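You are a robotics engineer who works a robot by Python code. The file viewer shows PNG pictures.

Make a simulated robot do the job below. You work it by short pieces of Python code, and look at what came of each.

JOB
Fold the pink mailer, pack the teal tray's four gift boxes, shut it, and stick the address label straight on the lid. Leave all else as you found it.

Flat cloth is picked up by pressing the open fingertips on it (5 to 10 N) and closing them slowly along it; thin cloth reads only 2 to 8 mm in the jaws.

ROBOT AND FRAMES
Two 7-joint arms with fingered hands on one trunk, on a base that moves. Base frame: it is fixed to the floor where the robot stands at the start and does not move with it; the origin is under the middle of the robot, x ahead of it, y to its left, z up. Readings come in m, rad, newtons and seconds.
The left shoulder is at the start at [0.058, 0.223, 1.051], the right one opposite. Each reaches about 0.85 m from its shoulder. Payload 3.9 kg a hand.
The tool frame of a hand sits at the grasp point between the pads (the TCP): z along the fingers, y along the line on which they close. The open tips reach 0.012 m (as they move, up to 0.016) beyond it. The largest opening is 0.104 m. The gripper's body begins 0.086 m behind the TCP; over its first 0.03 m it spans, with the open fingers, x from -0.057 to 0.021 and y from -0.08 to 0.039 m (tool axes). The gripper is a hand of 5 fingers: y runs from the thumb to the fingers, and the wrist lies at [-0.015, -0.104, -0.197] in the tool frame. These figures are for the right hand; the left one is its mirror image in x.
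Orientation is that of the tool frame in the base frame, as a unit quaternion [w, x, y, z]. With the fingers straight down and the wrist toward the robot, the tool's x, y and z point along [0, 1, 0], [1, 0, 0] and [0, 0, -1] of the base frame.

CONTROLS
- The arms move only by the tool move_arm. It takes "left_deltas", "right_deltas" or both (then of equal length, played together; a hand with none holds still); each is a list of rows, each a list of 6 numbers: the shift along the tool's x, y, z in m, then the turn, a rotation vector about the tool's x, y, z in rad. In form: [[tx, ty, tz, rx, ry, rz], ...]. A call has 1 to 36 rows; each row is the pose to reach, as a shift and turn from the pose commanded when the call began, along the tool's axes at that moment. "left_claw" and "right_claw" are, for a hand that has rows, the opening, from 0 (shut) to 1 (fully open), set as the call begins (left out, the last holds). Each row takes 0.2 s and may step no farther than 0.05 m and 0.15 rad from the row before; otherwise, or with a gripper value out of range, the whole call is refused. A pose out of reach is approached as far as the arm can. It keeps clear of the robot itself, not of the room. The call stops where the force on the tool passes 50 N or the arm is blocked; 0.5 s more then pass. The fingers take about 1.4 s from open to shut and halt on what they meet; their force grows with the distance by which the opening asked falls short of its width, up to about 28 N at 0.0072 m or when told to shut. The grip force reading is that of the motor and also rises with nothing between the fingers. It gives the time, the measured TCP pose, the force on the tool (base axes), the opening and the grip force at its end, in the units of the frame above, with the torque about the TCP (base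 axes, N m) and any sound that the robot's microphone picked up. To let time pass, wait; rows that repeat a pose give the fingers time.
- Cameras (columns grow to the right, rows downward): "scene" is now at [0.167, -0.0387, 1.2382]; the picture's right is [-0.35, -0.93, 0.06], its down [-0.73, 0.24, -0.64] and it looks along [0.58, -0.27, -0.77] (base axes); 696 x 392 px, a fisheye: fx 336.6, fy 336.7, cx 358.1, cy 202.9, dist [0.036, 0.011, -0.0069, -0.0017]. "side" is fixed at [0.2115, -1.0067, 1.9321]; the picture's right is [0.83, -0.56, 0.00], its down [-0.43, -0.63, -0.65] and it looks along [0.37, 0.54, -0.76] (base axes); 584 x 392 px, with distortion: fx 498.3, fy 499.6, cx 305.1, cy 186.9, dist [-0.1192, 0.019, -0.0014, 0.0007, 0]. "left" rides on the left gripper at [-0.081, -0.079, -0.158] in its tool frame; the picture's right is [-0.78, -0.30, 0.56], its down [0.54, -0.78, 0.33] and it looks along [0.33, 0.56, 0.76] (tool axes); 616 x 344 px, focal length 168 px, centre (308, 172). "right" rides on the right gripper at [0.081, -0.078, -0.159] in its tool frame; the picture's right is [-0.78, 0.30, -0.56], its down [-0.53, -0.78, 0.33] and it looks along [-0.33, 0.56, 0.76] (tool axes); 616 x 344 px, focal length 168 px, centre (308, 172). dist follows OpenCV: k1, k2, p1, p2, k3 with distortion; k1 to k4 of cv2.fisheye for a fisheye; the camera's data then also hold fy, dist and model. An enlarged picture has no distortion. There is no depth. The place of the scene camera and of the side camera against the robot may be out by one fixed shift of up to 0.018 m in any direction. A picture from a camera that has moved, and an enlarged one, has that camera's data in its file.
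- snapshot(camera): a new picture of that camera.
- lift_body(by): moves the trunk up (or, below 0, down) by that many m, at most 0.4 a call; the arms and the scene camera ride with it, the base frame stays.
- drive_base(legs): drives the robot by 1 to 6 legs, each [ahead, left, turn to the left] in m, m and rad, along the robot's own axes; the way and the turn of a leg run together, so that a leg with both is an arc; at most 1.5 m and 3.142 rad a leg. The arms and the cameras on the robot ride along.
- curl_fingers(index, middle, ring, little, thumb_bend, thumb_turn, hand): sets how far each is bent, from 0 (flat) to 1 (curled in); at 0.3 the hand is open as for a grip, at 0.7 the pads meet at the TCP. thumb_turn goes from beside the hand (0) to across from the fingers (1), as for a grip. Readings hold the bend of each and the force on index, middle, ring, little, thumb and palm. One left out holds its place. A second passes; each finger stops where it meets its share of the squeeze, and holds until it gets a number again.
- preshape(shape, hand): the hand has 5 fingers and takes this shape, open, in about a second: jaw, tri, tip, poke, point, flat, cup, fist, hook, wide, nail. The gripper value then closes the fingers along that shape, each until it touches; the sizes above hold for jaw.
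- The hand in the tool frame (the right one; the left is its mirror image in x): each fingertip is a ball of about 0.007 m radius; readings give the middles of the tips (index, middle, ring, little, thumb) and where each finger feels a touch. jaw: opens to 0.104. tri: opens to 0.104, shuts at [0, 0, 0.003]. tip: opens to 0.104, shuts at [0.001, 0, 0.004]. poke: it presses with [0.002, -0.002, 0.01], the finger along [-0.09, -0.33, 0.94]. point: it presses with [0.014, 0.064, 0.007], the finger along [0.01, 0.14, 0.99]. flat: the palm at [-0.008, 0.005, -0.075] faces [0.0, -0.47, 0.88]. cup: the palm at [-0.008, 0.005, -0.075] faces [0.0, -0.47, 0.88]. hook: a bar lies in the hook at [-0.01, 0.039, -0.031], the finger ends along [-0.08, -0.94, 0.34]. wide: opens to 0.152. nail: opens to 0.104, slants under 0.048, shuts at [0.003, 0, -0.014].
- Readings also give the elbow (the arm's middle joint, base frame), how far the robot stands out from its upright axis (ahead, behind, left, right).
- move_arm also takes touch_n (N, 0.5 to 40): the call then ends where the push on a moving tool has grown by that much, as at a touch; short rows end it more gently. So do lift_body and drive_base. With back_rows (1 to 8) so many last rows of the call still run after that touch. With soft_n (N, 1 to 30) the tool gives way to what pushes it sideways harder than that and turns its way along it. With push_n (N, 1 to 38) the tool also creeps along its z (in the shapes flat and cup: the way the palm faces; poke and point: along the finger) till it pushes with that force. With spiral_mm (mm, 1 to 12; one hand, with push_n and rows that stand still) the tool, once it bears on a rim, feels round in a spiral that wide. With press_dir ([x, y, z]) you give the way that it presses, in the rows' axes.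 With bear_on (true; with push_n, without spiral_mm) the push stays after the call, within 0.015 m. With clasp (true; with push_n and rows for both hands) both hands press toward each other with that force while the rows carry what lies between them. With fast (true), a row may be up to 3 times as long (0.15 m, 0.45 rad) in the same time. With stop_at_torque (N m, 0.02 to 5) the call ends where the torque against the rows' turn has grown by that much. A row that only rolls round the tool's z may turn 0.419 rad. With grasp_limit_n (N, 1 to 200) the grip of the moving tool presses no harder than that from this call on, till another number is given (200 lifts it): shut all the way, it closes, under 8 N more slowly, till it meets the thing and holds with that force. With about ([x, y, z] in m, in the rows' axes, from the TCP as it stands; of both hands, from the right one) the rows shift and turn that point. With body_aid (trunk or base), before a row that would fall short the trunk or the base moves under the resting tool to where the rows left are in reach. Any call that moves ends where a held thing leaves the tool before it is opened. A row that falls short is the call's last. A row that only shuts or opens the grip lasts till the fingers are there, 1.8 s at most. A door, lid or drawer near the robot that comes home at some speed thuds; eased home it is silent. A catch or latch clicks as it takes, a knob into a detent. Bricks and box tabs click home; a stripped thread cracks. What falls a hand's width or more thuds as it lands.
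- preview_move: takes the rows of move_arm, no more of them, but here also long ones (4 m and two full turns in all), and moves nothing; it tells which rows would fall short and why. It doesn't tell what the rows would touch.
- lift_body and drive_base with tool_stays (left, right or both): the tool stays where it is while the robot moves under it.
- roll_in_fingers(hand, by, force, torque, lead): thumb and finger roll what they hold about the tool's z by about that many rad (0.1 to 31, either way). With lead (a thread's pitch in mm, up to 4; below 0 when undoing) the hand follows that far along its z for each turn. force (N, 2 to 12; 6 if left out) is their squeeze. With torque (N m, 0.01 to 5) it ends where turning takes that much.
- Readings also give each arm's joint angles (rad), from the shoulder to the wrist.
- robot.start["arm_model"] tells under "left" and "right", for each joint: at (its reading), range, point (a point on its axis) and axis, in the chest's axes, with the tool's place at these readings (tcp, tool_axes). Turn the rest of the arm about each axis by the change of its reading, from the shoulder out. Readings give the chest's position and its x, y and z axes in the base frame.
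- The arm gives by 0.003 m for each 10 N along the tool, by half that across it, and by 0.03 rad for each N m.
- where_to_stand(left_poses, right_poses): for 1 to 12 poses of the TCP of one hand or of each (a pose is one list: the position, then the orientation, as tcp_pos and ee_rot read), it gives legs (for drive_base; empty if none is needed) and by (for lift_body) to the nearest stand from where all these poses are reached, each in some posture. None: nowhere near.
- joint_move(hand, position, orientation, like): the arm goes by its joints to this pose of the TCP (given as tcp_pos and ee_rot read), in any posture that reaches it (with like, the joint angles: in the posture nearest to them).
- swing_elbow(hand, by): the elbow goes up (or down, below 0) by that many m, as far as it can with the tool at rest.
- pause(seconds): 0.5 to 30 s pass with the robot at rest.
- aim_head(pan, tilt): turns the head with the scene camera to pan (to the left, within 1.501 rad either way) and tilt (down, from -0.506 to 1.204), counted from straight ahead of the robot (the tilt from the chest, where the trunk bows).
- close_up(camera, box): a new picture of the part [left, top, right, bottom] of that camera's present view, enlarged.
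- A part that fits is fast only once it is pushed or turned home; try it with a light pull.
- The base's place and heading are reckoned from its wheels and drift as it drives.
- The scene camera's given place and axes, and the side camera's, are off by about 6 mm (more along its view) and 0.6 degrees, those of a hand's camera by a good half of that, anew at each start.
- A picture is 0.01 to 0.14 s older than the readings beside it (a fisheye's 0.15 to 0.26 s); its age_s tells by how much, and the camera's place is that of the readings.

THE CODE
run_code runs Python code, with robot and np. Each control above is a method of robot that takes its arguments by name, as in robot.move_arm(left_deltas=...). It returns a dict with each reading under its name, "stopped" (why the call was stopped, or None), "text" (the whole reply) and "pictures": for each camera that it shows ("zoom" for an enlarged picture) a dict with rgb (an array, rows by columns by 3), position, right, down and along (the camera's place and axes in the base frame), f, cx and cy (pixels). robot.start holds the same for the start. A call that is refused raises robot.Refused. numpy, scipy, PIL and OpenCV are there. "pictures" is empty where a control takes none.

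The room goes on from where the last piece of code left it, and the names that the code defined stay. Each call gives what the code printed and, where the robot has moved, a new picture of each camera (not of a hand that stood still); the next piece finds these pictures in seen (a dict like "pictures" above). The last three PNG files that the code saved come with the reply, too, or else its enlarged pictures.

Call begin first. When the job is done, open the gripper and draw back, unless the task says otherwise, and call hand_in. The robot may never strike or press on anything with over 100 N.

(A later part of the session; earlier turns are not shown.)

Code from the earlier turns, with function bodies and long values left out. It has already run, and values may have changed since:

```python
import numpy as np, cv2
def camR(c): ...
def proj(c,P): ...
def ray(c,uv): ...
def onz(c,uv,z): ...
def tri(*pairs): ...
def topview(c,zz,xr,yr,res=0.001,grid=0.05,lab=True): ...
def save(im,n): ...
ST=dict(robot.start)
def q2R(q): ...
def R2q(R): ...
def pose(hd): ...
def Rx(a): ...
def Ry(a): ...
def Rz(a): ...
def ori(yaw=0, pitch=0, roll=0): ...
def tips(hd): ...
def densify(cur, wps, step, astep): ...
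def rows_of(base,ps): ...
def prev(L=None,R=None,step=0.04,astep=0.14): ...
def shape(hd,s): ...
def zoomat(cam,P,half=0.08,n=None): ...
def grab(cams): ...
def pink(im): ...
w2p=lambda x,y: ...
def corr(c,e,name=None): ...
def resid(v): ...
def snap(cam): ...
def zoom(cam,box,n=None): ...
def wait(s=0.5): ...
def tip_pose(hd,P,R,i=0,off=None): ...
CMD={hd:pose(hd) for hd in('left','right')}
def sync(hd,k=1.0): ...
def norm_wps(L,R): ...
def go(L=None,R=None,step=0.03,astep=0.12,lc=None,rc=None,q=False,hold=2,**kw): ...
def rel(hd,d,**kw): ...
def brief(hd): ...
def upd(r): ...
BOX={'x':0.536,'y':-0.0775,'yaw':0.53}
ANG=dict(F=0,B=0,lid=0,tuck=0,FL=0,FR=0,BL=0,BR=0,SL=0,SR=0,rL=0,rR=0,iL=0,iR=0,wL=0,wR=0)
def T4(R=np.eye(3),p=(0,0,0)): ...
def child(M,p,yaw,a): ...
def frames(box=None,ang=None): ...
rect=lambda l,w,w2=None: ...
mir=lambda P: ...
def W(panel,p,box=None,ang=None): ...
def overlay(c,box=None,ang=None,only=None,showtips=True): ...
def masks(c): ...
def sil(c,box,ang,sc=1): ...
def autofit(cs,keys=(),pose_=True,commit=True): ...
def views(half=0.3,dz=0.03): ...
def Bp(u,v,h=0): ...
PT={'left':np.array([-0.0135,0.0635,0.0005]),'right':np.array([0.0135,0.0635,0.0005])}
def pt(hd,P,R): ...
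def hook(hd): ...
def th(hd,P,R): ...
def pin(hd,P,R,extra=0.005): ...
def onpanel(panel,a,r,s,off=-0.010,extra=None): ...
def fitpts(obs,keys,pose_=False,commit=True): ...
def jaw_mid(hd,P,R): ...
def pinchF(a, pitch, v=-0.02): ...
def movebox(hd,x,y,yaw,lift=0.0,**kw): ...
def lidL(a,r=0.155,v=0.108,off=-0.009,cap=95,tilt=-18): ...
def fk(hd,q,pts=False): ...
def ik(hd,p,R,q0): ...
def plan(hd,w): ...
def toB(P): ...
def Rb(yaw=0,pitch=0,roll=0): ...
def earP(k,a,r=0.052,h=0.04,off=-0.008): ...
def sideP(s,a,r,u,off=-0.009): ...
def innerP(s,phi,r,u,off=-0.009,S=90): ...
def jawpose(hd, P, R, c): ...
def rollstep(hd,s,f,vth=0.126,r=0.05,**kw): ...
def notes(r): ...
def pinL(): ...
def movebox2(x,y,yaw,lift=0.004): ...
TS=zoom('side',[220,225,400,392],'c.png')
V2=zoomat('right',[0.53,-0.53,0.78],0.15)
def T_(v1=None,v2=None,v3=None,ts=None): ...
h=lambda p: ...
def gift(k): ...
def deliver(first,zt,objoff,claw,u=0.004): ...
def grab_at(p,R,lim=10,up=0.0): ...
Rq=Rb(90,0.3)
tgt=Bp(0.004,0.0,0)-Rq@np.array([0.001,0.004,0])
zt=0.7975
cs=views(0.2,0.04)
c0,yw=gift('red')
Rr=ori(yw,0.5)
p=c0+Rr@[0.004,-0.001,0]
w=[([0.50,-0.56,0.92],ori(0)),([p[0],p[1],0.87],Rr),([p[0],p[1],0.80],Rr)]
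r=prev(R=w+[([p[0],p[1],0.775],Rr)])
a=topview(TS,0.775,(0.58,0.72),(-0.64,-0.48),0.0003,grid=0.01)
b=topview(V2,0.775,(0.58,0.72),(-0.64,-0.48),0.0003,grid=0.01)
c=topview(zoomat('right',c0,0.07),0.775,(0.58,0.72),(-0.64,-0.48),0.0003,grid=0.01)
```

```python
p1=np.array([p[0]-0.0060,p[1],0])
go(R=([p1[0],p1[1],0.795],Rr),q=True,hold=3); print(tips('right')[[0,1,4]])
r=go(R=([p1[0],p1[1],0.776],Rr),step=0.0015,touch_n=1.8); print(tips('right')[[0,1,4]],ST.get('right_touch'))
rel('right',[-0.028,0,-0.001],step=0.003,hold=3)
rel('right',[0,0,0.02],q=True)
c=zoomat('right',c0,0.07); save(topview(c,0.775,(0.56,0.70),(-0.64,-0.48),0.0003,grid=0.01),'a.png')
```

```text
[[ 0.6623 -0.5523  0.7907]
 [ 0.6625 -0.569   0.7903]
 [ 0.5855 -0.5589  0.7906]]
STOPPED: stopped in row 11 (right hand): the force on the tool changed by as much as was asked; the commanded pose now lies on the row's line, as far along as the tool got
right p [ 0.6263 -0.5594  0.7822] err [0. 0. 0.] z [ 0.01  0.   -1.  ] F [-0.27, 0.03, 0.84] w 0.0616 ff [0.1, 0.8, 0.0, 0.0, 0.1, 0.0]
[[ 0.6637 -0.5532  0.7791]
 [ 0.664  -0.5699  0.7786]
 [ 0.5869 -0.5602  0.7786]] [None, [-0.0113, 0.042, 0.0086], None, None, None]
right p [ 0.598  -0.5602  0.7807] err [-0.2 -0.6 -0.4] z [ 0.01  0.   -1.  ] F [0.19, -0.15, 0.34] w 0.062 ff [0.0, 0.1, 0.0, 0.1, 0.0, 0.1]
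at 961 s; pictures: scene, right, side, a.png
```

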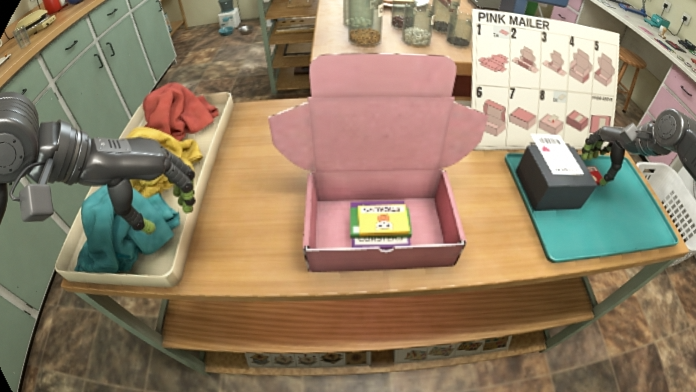

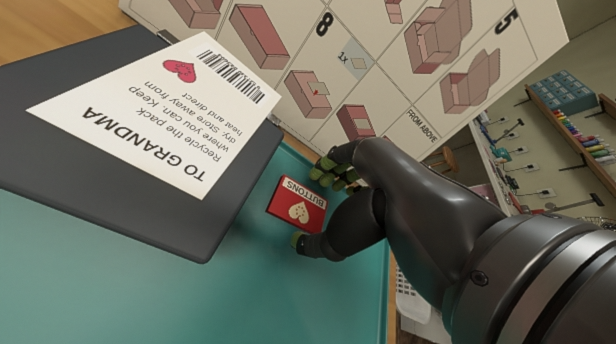

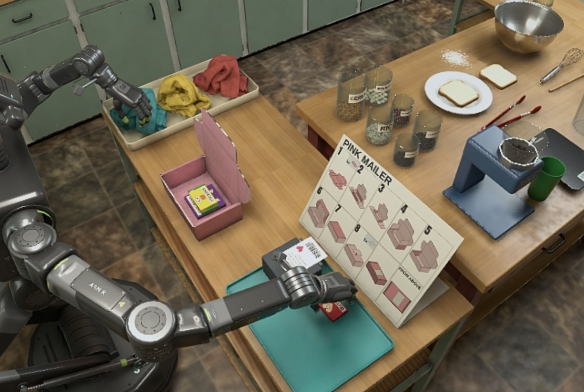

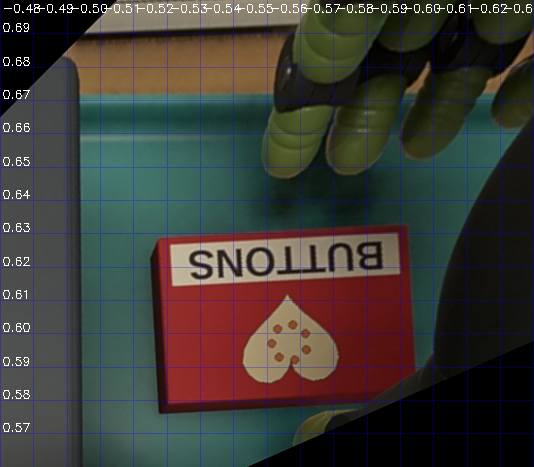

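```python
Rr=ori(2.8,0.5); p=np.array([0.606,-0.565,0])+Rr@[0.004,0,0]
go(R=([p[0],p[1],0.795],Rr),rc=0.64,hold=3,q=True)
ok=grab_at(p,Rr,up=0.0)
c=zoomat('right',pose('right')[0],0.08,'c.png')
if ok and ST['right_finger forces'][4]>3:
    tc=np.array([t for t in ST['right_touch'] if t]); oy=(tc[:-1,1].mean()+tc[-1,1])/2; print(oy)
    deliver([([0.60,-0.565,0.90],Rr),([0.48,-0.53,0.91],ori(0))],0.810,[-0.004,oy,0],0.6)
```

```text
STOPPED: stopped in row 13 (right hand): the force on the tool changed by as much as was asked; the commanded pose now lies on the row's line, as far along as the tool got
right p [ 0.6054 -0.5595  0.7757] err [0. 0. 0.] z [ 0.   -0.01 -1.  ] F [0.15, -0.21, 1.51] w 0.0667 ff [0.9, 0.1, 0.0, 0.0, 0.1, 0.0]
tips [[0.6447, -0.5511, 0.773], [0.6457, -0.5686, 0.773], [0.5635, -0.5616, 0.7724]]
right p [ 0.6049 -0.5598  0.7761] err [-0.5 -0.3  0.4] z [ 0.   -0.01 -1.  ] F [-0.03, -0.02, 1.79] w 0.0442 ff [5.3, 2.9, 1.3, 0.0, 10.4, 0.1]
[[0.0071, 0.0251, 0.0057], [-0.0111, 0.0234, 0.0048], [-0.0272, 0.0233, 0.0015], None, [0.0011, -0.0284, 0.0033]]
right p [ 0.6048 -0.5617  0.8006] err [-0.6 -2.2 -0.1] z [ 0.   -0.01 -1.  ] F [0.1, 0.13, -0.26] w 0.0439 ff [4.9, 3.1, 1.4, 0.0, 9.4, 0.0]
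-0.001816666666666666
every row is in reach
right fingertips at the last pose, as now bent (base frame): [[0.521, -0.062, 0.823], [0.521, -0.079, 0.823], [0.52, -0.095, 0.826], [0.517, -0.111, 0.838], [0.46, -0.068, 0.823]]
right p [ 0.493  -0.0688  0.8264] err [ 0.7 -0.4  1.4] z [ 0.01  0.   -1.  ] F [0.01, 0.07, -0.36] w 0.0433 ff [4.8, 3.0, 1.7, 0.1, 9.5, 0.0]
STOPPED: stopped in row 11 (right hand): the force on the tool changed by as much as was asked; the commanded pose now lies on the row's line, as far along as the tool got
right p [ 0.4925 -0.0703  0.8082] err [0. 0. 0.] z [ 0.01  0.   -1.  ] F [0.52, -0.04, 0.51] w 0.0435 ff [5.2, 3.4, 1.5, 0.0, 9.5, 0.0]
right p [ 0.4918 -0.0698  0.8103] err [-0.5  0.4  0.8] z [ 0.01  0.   -1.  ] F [-0.04, -0.06, 0.05] w 0.0626 ff [0.1, 0.0, 0.0, 0.1, 0.0, 0.0]
at 993 s; pictures: scene, right, side, c.png, a.png, b.png
```

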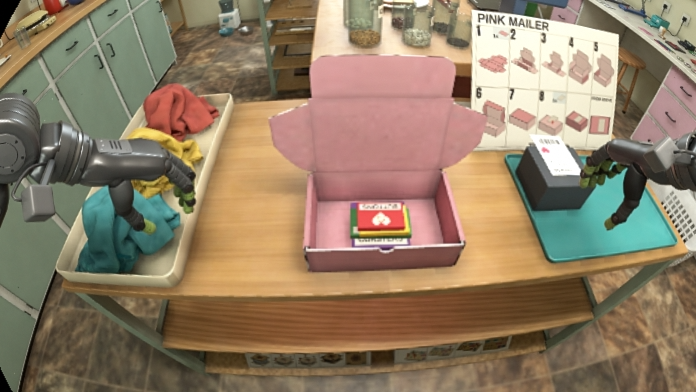

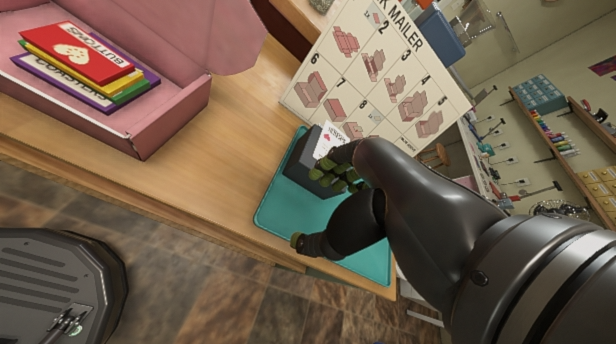

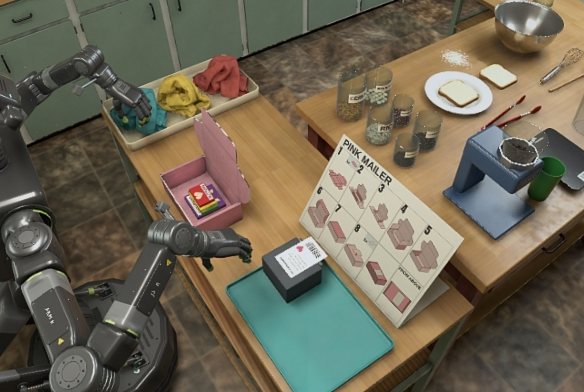

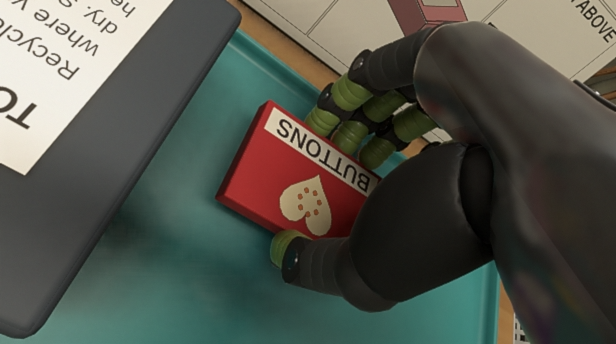

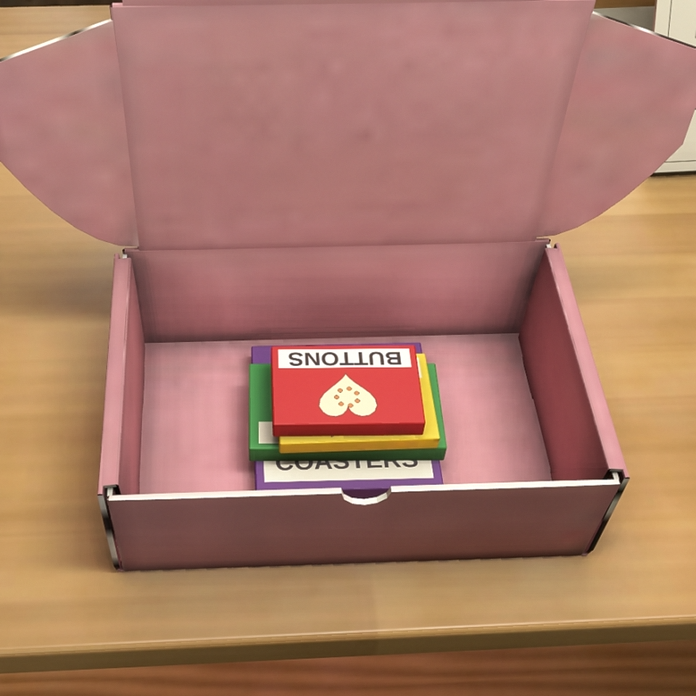

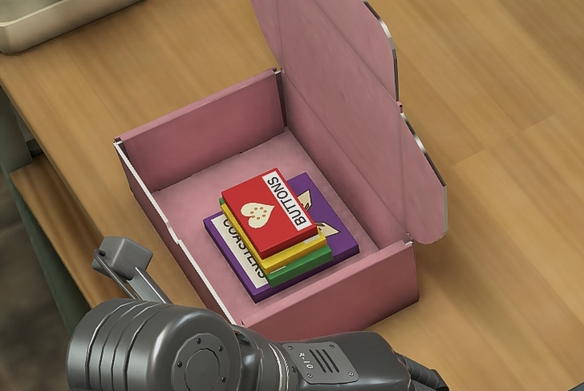

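```python
r=upd(robot.lift_body(by=0.09)); wait(0.6); sync('left'); sync('right')
shape('left','point'); shape('right','point'); wait(0.5)
cs=views(0.3,0.1); autofit(cs,['B','lid','tuck','wL','wR']); save(overlay(cs[0]),'a.png')
Rl=Rz(BOX['yaw'])@np.array([[0,0,-1],[1,0,0],[0,-1,0.]]).T; print(np.linalg.det(Rl))
SUP=W('lid',(0.112,0.02,0.009)); print(toB(SUP))
wl=[pt('left',Bp(0.0,0.17,0.19),Rl),pt('left',SUP+[-0.03,0,0],Rl),pt('left',SUP,Rl)]
Rr=Rb(10,15)
def tuckP(a,r=0.052,v=0.02,off=-0.009): return W('tuck',(r,v,off),ang={'tuck':a})
wr=[pt('right',Bp(0.06,-0.05,0.32),Rr),pt('right',tuckP(0)+[0.012,0,0.04],Rr),pt('right',tuckP(0)+[0.012,0,0],Rr),pt('right',tuckP(50),Rr),pt('right',tuckP(103),Rr)]
print(ST['left_joint angles'],ST['right_joint angles'])
plan('left',wl); plan('right',wr); prev(L=wl); prev(R=wr)
```

```text
{'x': 0.488, 'y': -0.0723, 'yaw': -0.2867} {'B': 85.9, 'lid': 1.4, 'tuck': 0.4, 'wL': 3.9, 'wR': 1.9}
0.9999999999999999
[[0.0735 0.02   0.1836]]
[0.929, 1.011, -0.525, 2.084, 1.461, -1.459, -0.021] [1.049, 1.532, -0.785, 2.145, 1.286, -1.218, 0.649]
[ 0.05  0.62 -0.24  1.98  1.84 -0.54  0.39] err 0.000 0.00 elbow [0.04 0.41 0.88] wrist [0.322 0.296 0.924]
[ 0.29  0.27 -0.51  1.82  1.24 -0.46  0.74] err 0.000 0.00 elbow [0.11 0.3  0.85] wrist [0.365 0.146 0.918]
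[ 0.36  0.25 -0.51  1.71  1.33 -0.47  0.67] err 0.000 0.00 elbow [0.14 0.29 0.85] wrist [0.395 0.146 0.918]
[ 1.33  0.79 -0.93  2.18  0.83 -1.57  0.96] err 0.000 0.00 elbow [ 0.26 -0.44  1.09] wrist [ 0.342 -0.187  1.231]
[ 1.36  0.55 -1.05  1.96  0.69 -1.55  0.98] err 0.000 0.00 elbow [ 0.31 -0.38  1.09] wrist [ 0.39  -0.117  1.212]
[ 1.28  0.57 -1.09  1.98  0.61 -1.49  1.01] err 0.000 0.00 elbow [ 0.3  -0.38  1.06] wrist [ 0.39  -0.117  1.172]
[ 1.24  0.61 -1.1   2.18  0.58 -1.6   1.12] err 0.000 0.00 elbow [ 0.29 -0.4   1.06] wrist [ 0.334 -0.117  1.163]
[ 1.14  0.64 -1.16  2.25  0.46 -1.57  1.17] err 0.000 0.00 elbow [ 0.27 -0.4   1.03] wrist [ 0.314 -0.116  1.12 ]
every row is in reach
left fingertips at the last pose, as now bent (base frame): [[0.562, -0.052, 0.948], [0.492, 0.006, 0.924], [0.489, 0.011, 0.909], [0.489, 0.016, 0.897], [0.53, -0.025, 0.951]]
every row is in reach
right fingertips at the last pose, as now bent (base frame): [[0.517, -0.055, 0.968], [0.443, -0.09, 1.008], [0.442, -0.106, 1.012], [0.442, -0.118, 1.017], [0.483, -0.056, 0.989]]
at 999 s; pictures: scene, right, left, side, a.png
```

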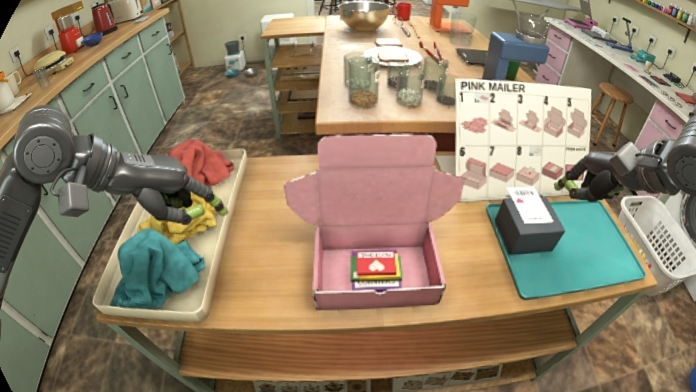

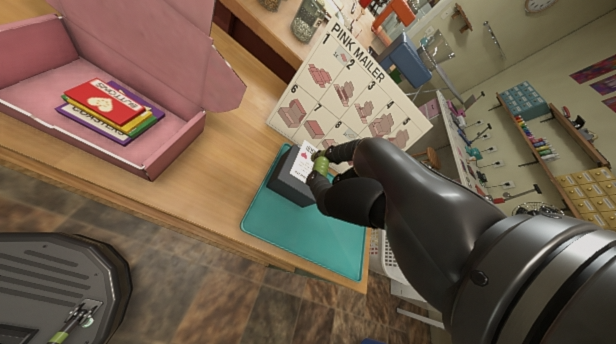

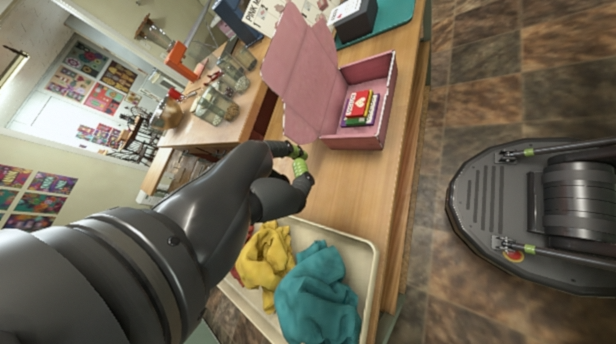

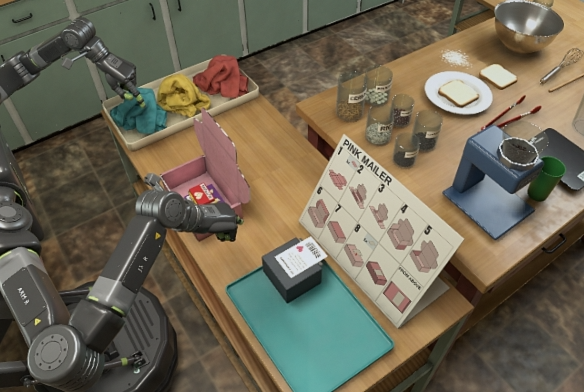

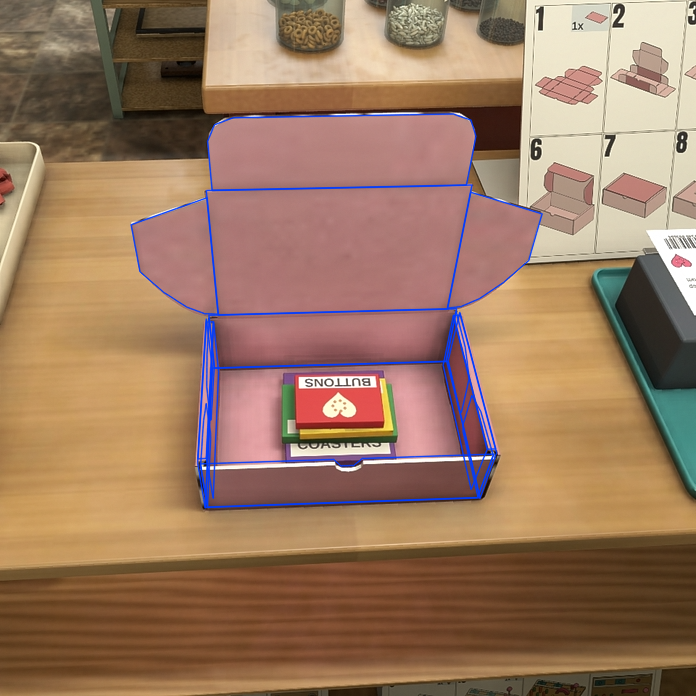

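```python
print(BOX, ANG)
print([ (np.round(p_,3)) for p_,R_ in wl]); print([ (np.round(p_,3)) for p_,R_ in wr])
s=snap('scene'); save(s['rgb'],'a.png')
s2=snap('side'); save(s2['rgb'],'b.png')
```

```text
{'x': 0.48797827855101394, 'y': -0.07227720309024903, 'yaw': -0.2867451969152618} {'F': 89.5, 'B': 85.87600945038933, 'lid': 1.3976634829037686, 'tuck': 0.3818309933448609, 'FL': 90, 'FR': 90, 'BL': 90, 'BR': 90, 'SL': 90, 'SR': 90, 'rL': 90, 'rR': 90, 'iL': 90, 'iR': 90, 'wL': 3.8969624086419508, 'wR': 1.862854560352044}
[array([0.425, 0.099, 0.94 ]), array([ 0.468, -0.052,  0.933]), array([ 0.498, -0.052,  0.933])]
[array([ 0.489, -0.146,  1.067]), array([ 0.537, -0.076,  1.049]), array([ 0.537, -0.076,  1.009]), array([ 0.481, -0.076,  0.999]), array([ 0.461, -0.076,  0.957])]
at 999 s; pictures: a.png, b.png
```

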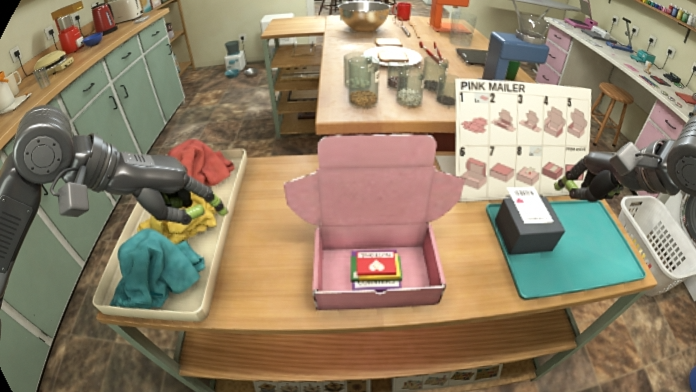

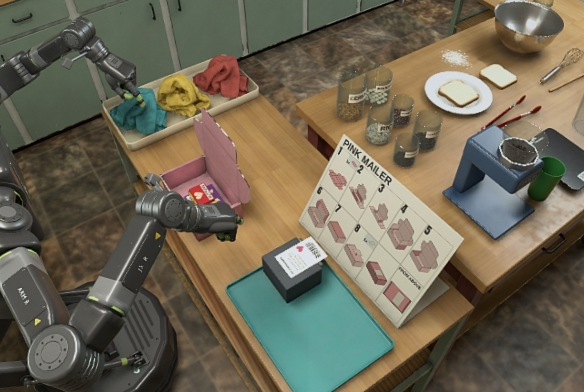

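```python
print(PT)
for k in ['PAN','POLY','DIM','panels']:
    if k in globals(): print(k, globals()[k])
z1=zoom('scene',[450,130,600,205],'a.png')
```

```text
{'left': array([-0.0135,  0.0635,  0.0005]), 'right': array([0.0135, 0.0635, 0.0005])}
POLY {'base': [(-0.072, -0.115), (0.072, -0.115), (0.072, 0.115), (-0.072, 0.115)], 'F': [(0, -0.113), (0.07, -0.113), (0.07, -0.011), (0.06, -0.005), (0.06, 0.005), (0.07, 0.011), (0.07, 0.113), (0, 0.113)], 'B': [(0, -0.113), (0.0715, -0.113), (0.0715, 0.113), (0, 0.113)], 'lid': [(0, -0.1045), (0.139, -0.1045), (0.139, 0.1045), (0, 0.1045)], 'tuck': [(0, -0.1), (0.045, -0.1), (0.059, -0.094), (0.0645, -0.08), (0.0645, 0.08), (0.059, 0.094), (0.045, 0.1), (0, 0.1)], 'FL': [(0, 0.002), (0.063, 0.002), (0.067, 0.006), (0.067, 0.052), (0.042, 0.065), (0, 0.068)], 'FR': [(0, -0.002), (0.063, -0.002), (0.067, -0.006), (0.067, -0.052), (0.042, -0.065), (0, -0.068)], 'BL': [(0, -0.002), (0.063, -0.002), (0.067, -0.006), (0.067, -0.052), (0.042, -0.065), (0, -0.068)], 'BR': [(0, 0.002), (0.063, 0.002), (0.067, 0.006), (0.067, 0.052), (0.042, 0.065), (0, 0.068)], 'wL': [(0, -0.001), (0.012, -0.003), (0.027, -0.013), (0.045, -0.033), (0.062, -0.059), (0.062, -0.11), (0, -0.132)], 'wR': [(0, 0.001), (0.012, 0.003), (0.027, 0.013), (0.045, 0.033), (0.062, 0.059), (0.062, 0.11), (0, 0.132)], 'SL': [(0, -0.0725), (0.0715, -0.0725), (0.0715, 0.0725), (0, 0.0725)], 'rL': [(0, -0.069), (0.0065, -0.069), (0.0065, 0.069), (0, 0.069)], 'iL': [(0, -0.069), (0.069, -0.0655), (0.069, 0.0655), (0, 0.069)], 'SR': [(0, -0.0725), (0.0715, -0.0725), (0.0715, 0.0725), (0, 0.0725)], 'rR': [(0, -0.069), (0.0065, -0.069), (0.0065, 0.069), (0, 0.069)], 'iR': [(0, -0.069), (0.069, -0.0655), (0.069, 0.0655), (0, 0.069)]}
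at 999 s; pictures: a.png
```

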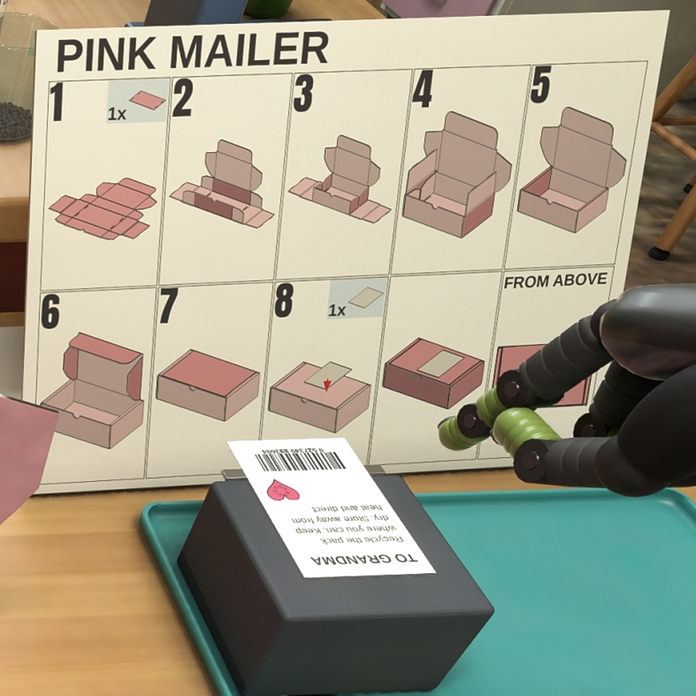

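```python
go(L=wl[:2], R=wr[:2])
go(L=wl[2], R=wr[2], step=0.01, touch_n=3)
print(ST['left_mean force'],ST['right_mean force'])
for hd in('left','right'): print(hd,[toB(t).round(3) for t in tips(hd)][:1])
vs=views(0.26,0.12); save(overlay(vs[0]),'a.png'); save(overlay(vs[1]),'b.png')
```

```text
left p [ 0.4682 -0.0503  0.9336] err [0.1 1.1 0.3] z [-0.01 -1.   -0.  ] F [0.11, -0.21, 0.12] w 0.0 ff [0.0, 0.1, 0.0, 0.1, 0.0, 0.0]
right p [ 0.5392 -0.0779  1.0501] err [ 1.5 -1.   1. ] z [ 0.25  0.03 -0.97] F [0.14, 0.26, 0.12] w 0.0 ff [0.1, 0.0, 0.0, 0.0, 0.0, 0.0]
left p [ 0.4997 -0.0519  0.9362] err [ 1.1 -0.1  2.2] z [-0.01 -1.   -0.  ] F [-0.45, -0.05, 0.16] w 0.0962 ff [0.2, 0.0, 0.1, 0.0, 0.0, 0.0]
right p [ 0.5368 -0.0771  1.0073] err [-0.1 -0.5 -1. ] z [ 0.25  0.05 -0.97] F [0.21, 0.14, 0.07] w 0.0 ff [0.0, 0.0, 0.1, 0.0, 0.1, 0.1]
[-0.45, -0.05, 0.16] [0.21, 0.14, 0.07]
left [array([[0.074, 0.021, 0.187]])]
right [array([[0.106, 0.02 , 0.261]])]
at 1007 s; pictures: scene, right, left, side, a.png, b.png
```

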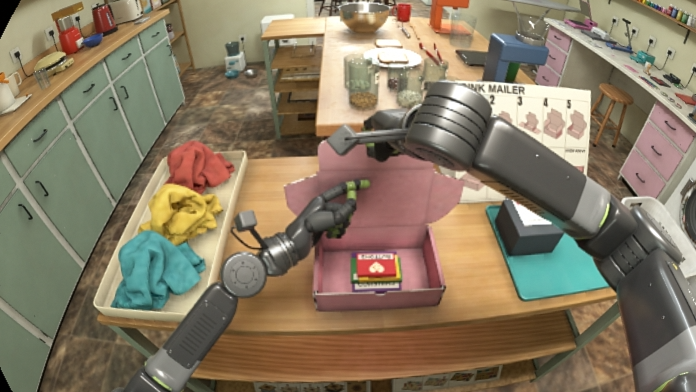

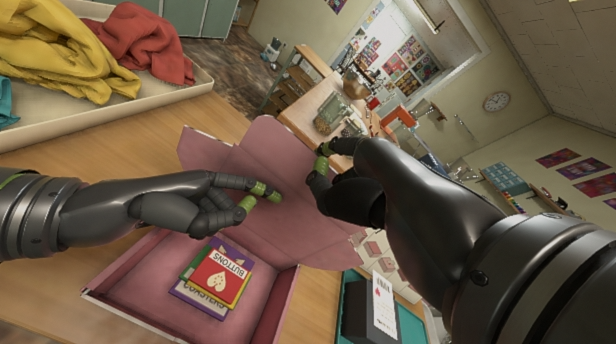

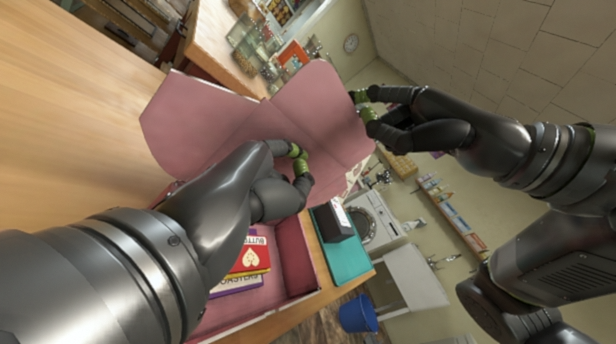

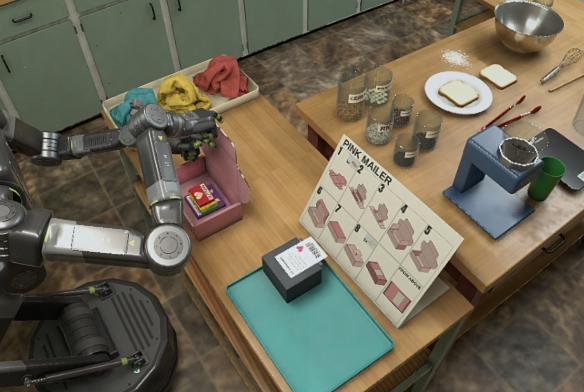

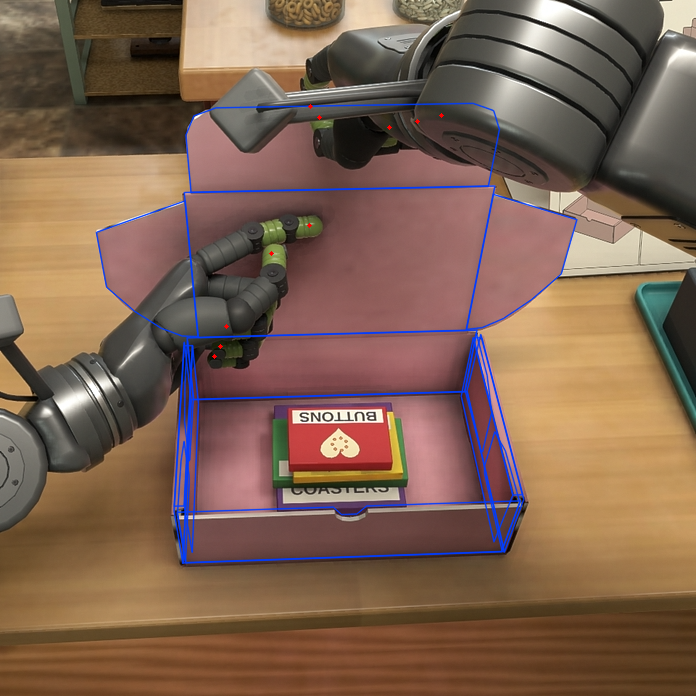

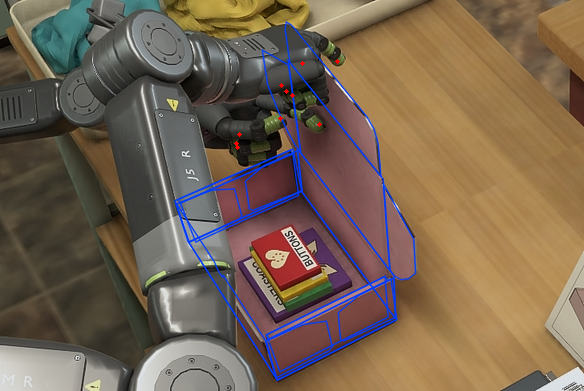

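```python
for a in (10,20,30,45,60):
    go(R=pt('right',tuckP(a),Rr),step=0.008,q=True)
    print(a,ST['left_mean force'],ST['right_mean force'],ST['right_finger forces'],ST['left_finger forces'])
vs=views(0.26,0.12); save(overlay(vs[0],ang={'tuck':60}),'a.png'); save(overlay(vs[1],ang={'tuck':60}),'b.png')
```

```text
10 [-2.48, 0.49, 0.32] [1.75, -0.21, 0.87] [2.5, 0.0, 0.0, 0.1, 0.0, 0.0] [3.1, 0.1, 0.0, 0.0, 0.0, 0.0]
20 [-4.31, -0.33, 0.86] [2.77, 0.53, 1.58] [3.4, 0.1, 0.0, 0.1, 0.1, 0.0] [4.5, 0.0, 0.1, 0.0, 0.0, 0.0]
30 [-3.44, -0.84, -0.31] [2.51, 1.07, 1.1] [2.7, 0.0, 0.0, 0.0, 0.0, 0.1] [3.0, 0.1, 0.0, 0.0, 0.1, 0.0]
45 [-5.0, -0.72, -1.33] [3.31, 0.93, 1.97] [4.5, 0.0, 0.0, 0.1, 0.0, 0.0] [5.0, 0.1, 0.0, 0.0, 0.1, 0.0]
60 [-5.82, -0.49, -1.3] [3.68, 0.5, 4.16] [5.2, 0.0, 0.0, 0.1, 0.0, 0.0] [5.5, 0.0, 0.0, 0.1, 0.0, 0.0]
at 1014 s; pictures: scene, right, side, a.png, b.png
```

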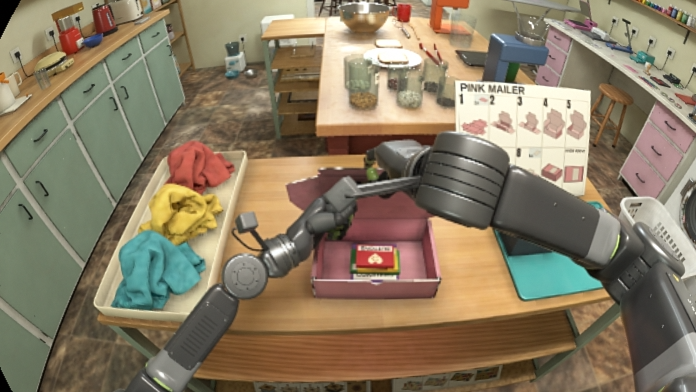

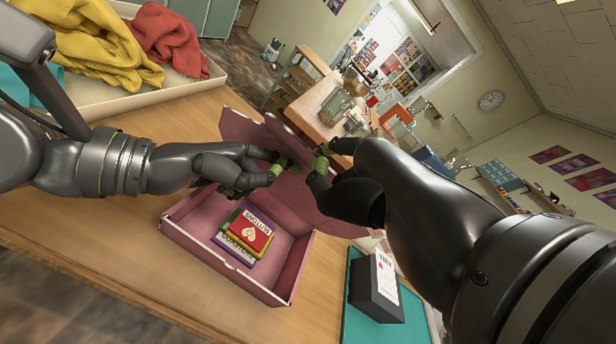

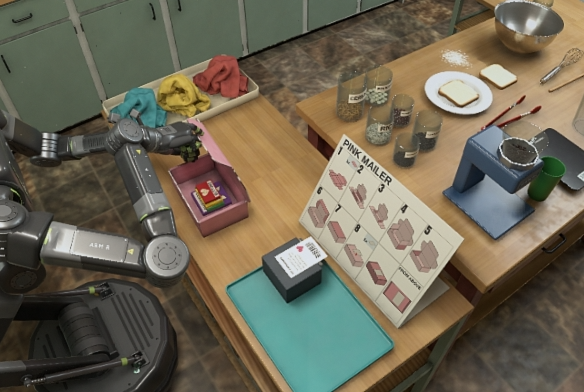

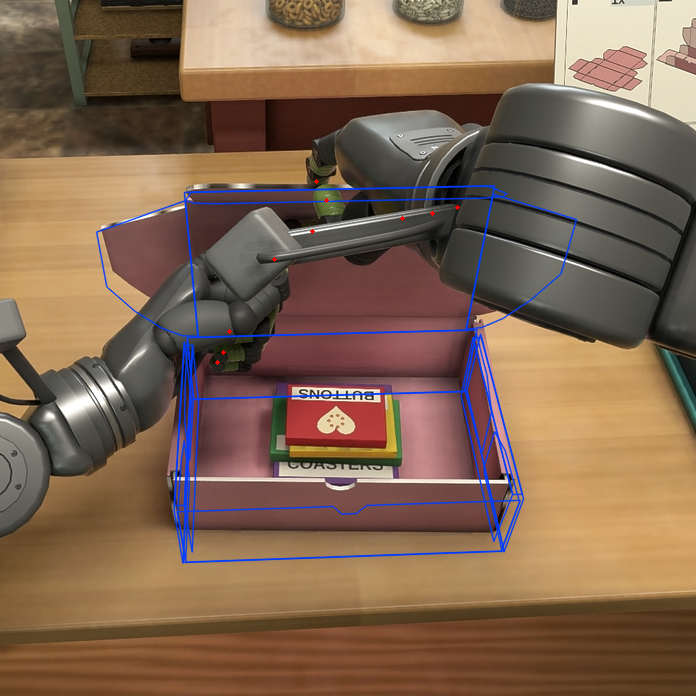

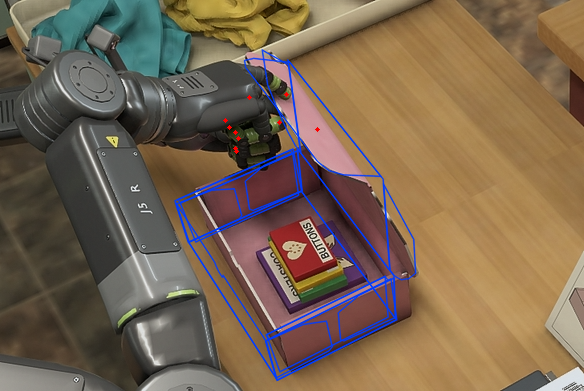

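```python
vs=views(0.2,0.12); save(vs[0]['rgb'],'a.png'); save(vs[1]['rgb'],'b.png')
cl=snap('left'); save(cv2.resize(cl['rgb'],None,fx=2,fy=2,interpolation=cv2.INTER_CUBIC),'c.png')
for hd in('left','right'): print(hd,tips(hd)[0])
```

```text
left [ 0.5589 -0.0538  0.9468]
right [ 0.534  -0.0533  1.0101]
at 1014 s; pictures: a.png, b.png, c.png
```

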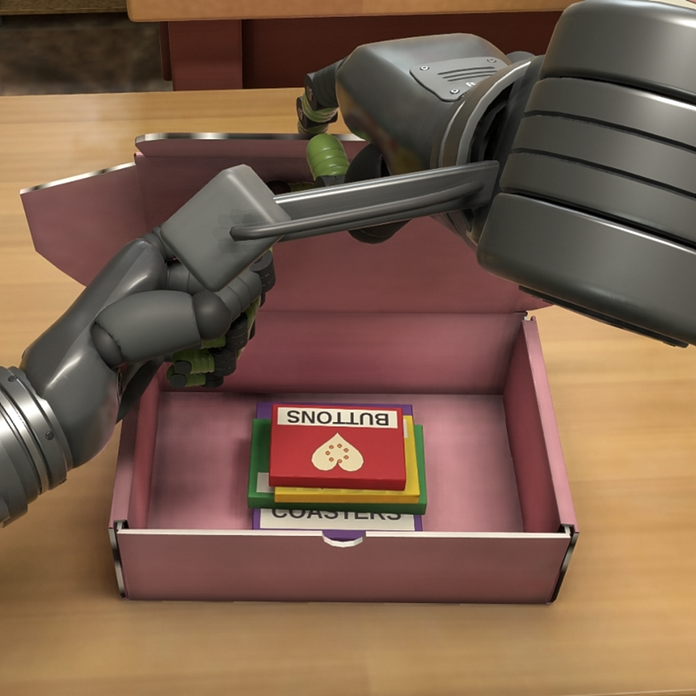

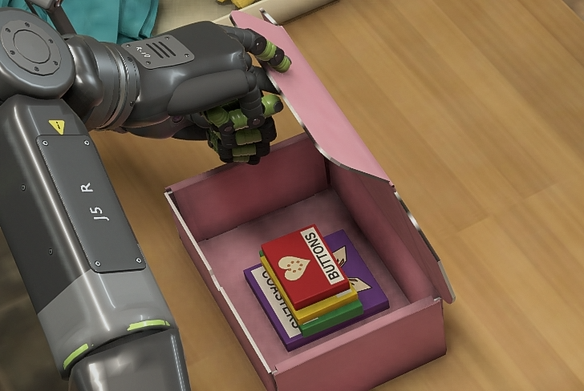

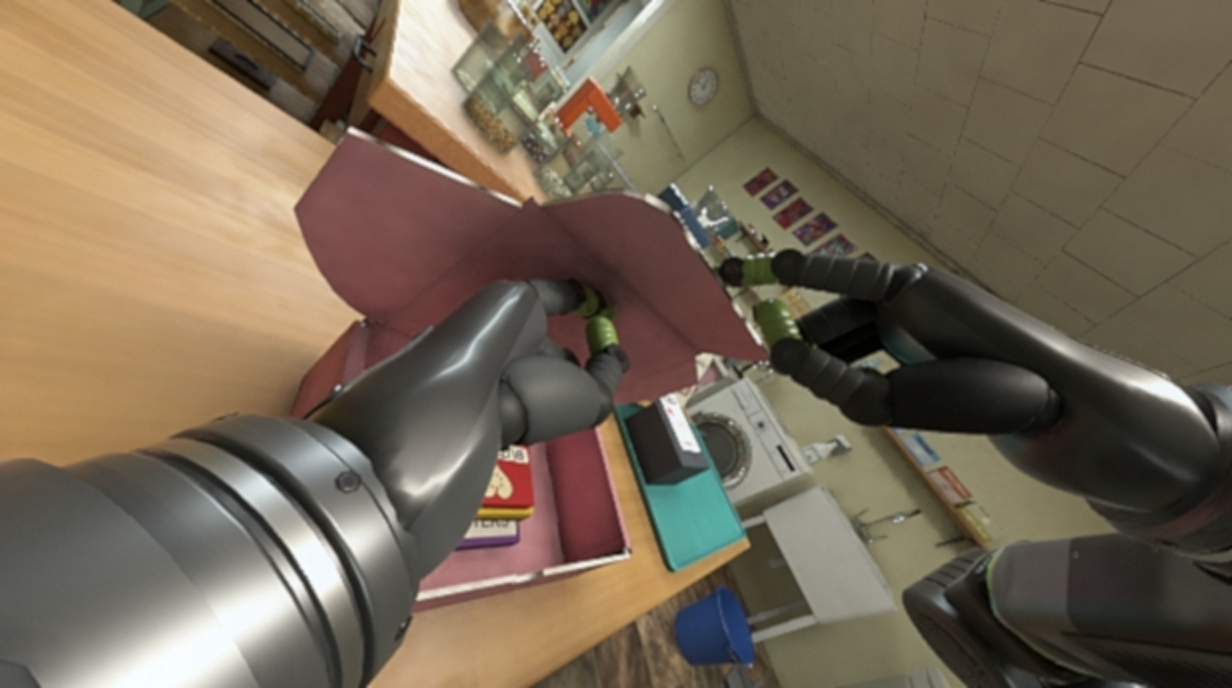

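```python
obs=[(vs[0],(112,529),'F',(0.07,-0.113)),(vs[0],(573,533),'F',(0.07,0.113)),(vs[0],(120,599),'F',(0,-0.113)),(vs[0],(552,603),'F',(0,0.113)),
(vs[0],(135,154),'lid',(0.139,0.1045)),(vs[0],(21,192),'wL',(0.062,-0.11)),(vs[0],(35,250),'wL',(0.062,-0.059)),(vs[0],(145,136),'tuck',(0.059,0.094)),
(vs[1],(392,183),'lid',(0.139,-0.1045)),(vs[1],(446,352),'base',(0.072,-0.115)),(vs[1],(166,191),'F',(0.07,-0.113)),(vs[1],(320,150),'tuck',(0.0645,-0.08)),(vs[1],(348,169),'tuck',(0.045,-0.1))]
ANG['tuck']=50;ANG['lid']=8
fitpts(obs,['B','lid','tuck','wL'],pose_=True)
save(overlay(vs[0]),'a.png'); save(overlay(vs[1]),'b.png')
F=frames()
for hd,pn in(('left','lid'),('right','tuck')): print(hd,(np.linalg.inv(F[pn])@np.r_[tips(hd)[0],1]).round(4))
```

```text
{'x': 0.5084, 'y': -0.0715, 'yaw': -3.0864} {'B': 83.3, 'lid': 17.4, 'tuck': 33.2, 'wL': 2.9} res [ 4.5 -0.  -3.4  0.7  8.1 -0.1 -6.2  0.2  0.9 -1.2 -1.2  0.5  1.  -0.5 -1.3  2.   2.   3.1 -3.2  0.5 -0.8 -0.7 -2.2 -5.   0.5 -0.6]
left [0.1166 0.0204 0.0094 1.    ]
right [ 0.0493  0.0196 -0.0059  1.    ]
at 1014 s; pictures: a.png, b.png
```

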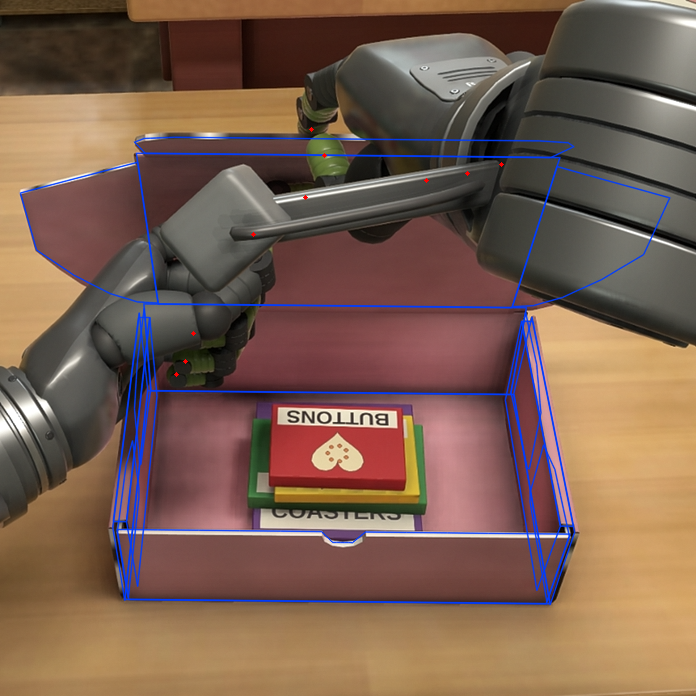

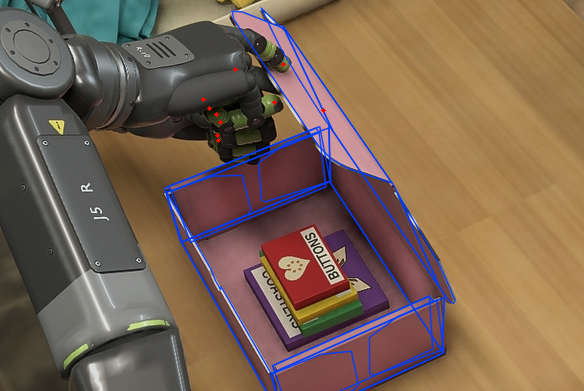

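```python
F=frames()
print([(np.linalg.inv(F['lid'])@np.r_[t,1])[:3].round(3) for t in tips('left')])
for a in (45,55,65,75):
    go(R=pt('right',tuckP(a,r=0.05,off=-0.007),Rr),step=0.008,q=True)
    print(a,ST['left_mean force'],ST['right_mean force'],ST['right_finger forces'],ST['left_finger forces'])
ANG['tuck']=75
vs=views(0.2,0.12); save(overlay(vs[0]),'a.png'); save(overlay(vs[1]),'b.png')
```

```text
[array([0.117, 0.02 , 0.009]), array([0.106, 0.074, 0.083]), array([0.092, 0.078, 0.09 ]), array([0.081, 0.083, 0.092]), array([0.126, 0.046, 0.039])]
45 [-5.89, -0.42, -1.77] [4.23, 1.08, 2.81] [5.1, 0.0, 0.0, 0.0, 0.1, 0.1] [5.8, 0.0, 0.1, 0.0, 0.0, 0.0]
55 [-5.72, -0.52, -1.42] [3.97, 0.03, 3.29] [4.7, 0.0, 0.0, 0.0, 0.1, 0.0] [5.9, 0.1, 0.0, 0.1, 0.1, 0.0]
65 [-4.94, -0.29, -1.72] [3.67, -0.51, 3.62] [4.5, 0.0, 0.1, 0.0, 0.0, 0.0] [5.5, 0.0, 0.1, 0.1, 0.0, 0.0]
75 [-4.56, -1.2, -2.43] [2.75, 0.0, 3.48] [4.2, 0.1, 0.0, 0.1, 0.0, 0.1] [4.1, 0.0, 0.1, 0.1, 0.0, 0.0]
at 1019 s; pictures: scene, right, left, side, a.png, b.png
```

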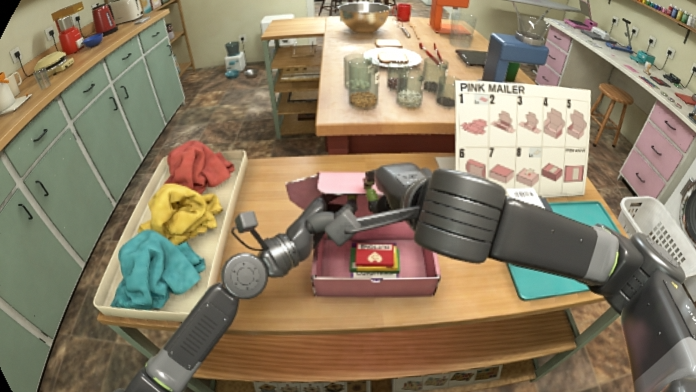

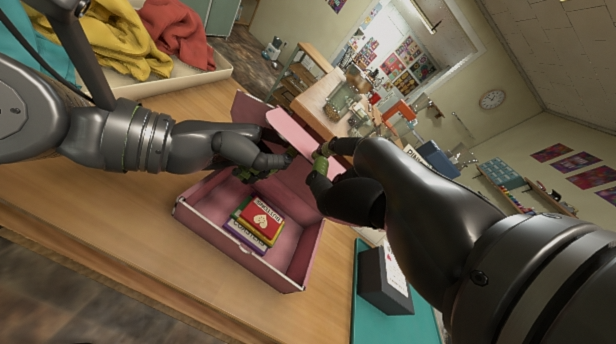

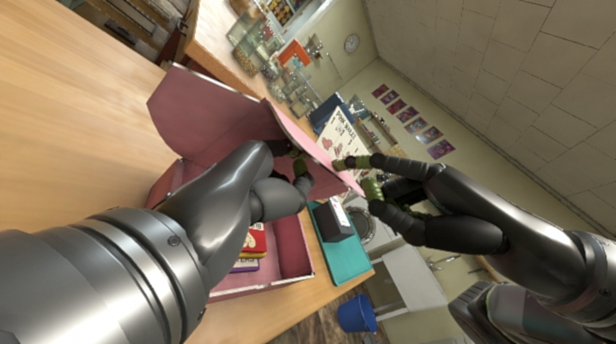

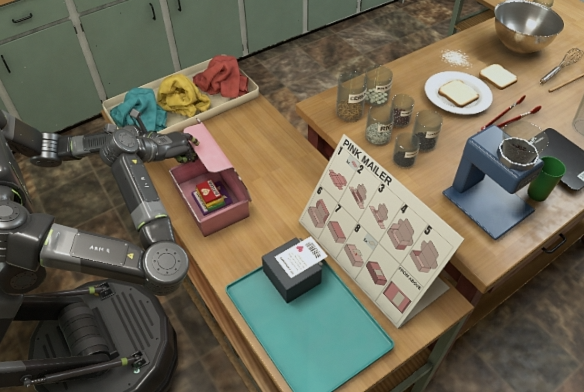

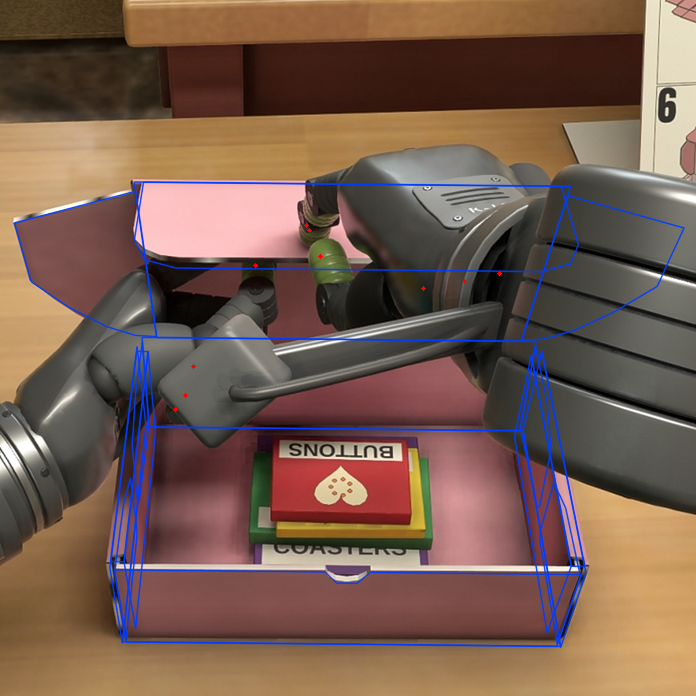

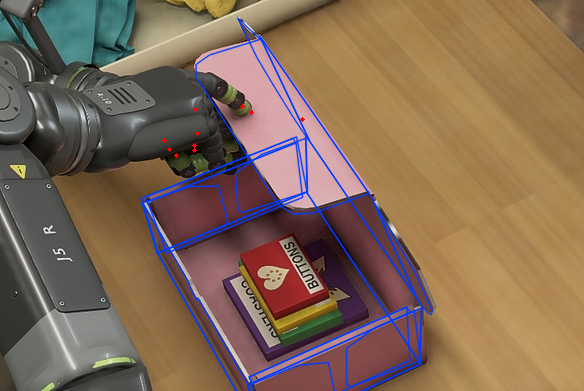

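```python
BOX['x']+=0.002; ANG['lid']=18
F=frames()
pl=CMD['left'][0]-0.02*F['lid'][:3,0]+0.001*F['lid'][:3,2]
go(L=(pl,Rl),R=pt('right',tuckP(85,r=0.05,off=-0.007),Rr),step=0.005,q=True)
print(ST['left_mean force'],ST['right_mean force'],ST['right_finger forces'],ST['left_finger forces'])
for a in (95,103):
    go(R=pt('right',tuckP(a,r=0.05,off=-0.007),Rr),step=0.008,q=True)
    print(a,ST['left_mean force'],ST['right_mean force'],ST['right_finger forces'],ST['left_finger forces'])
ANG['tuck']=100
vs=views(0.2,0.12); save(overlay(vs[0]),'a.png'); save(overlay(vs[1]),'b.png')
```

```text
[-1.66, 0.4, 0.36] [0.83, 0.66, 4.0] [3.4, 0.0, 0.0, 0.0, 0.1, 0.0] [0.8, 0.1, 0.0, 0.1, 0.1, 0.0]
95 [-0.5, -0.27, -0.11] [-0.55, 0.04, 3.65] [3.8, 0.1, 0.0, 0.1, 0.0, 0.0] [0.2, 0.1, 0.1, 0.1, 0.1, 0.0]
103 [0.42, 0.05, 0.06] [-1.09, -0.76, 4.11] [4.3, 0.0, 0.0, 0.0, 0.0, 0.0] [0.0, 0.1, 0.1, 0.1, 0.1, 0.1]
at 1023 s; pictures: scene, right, left, side, a.png, b.png
```

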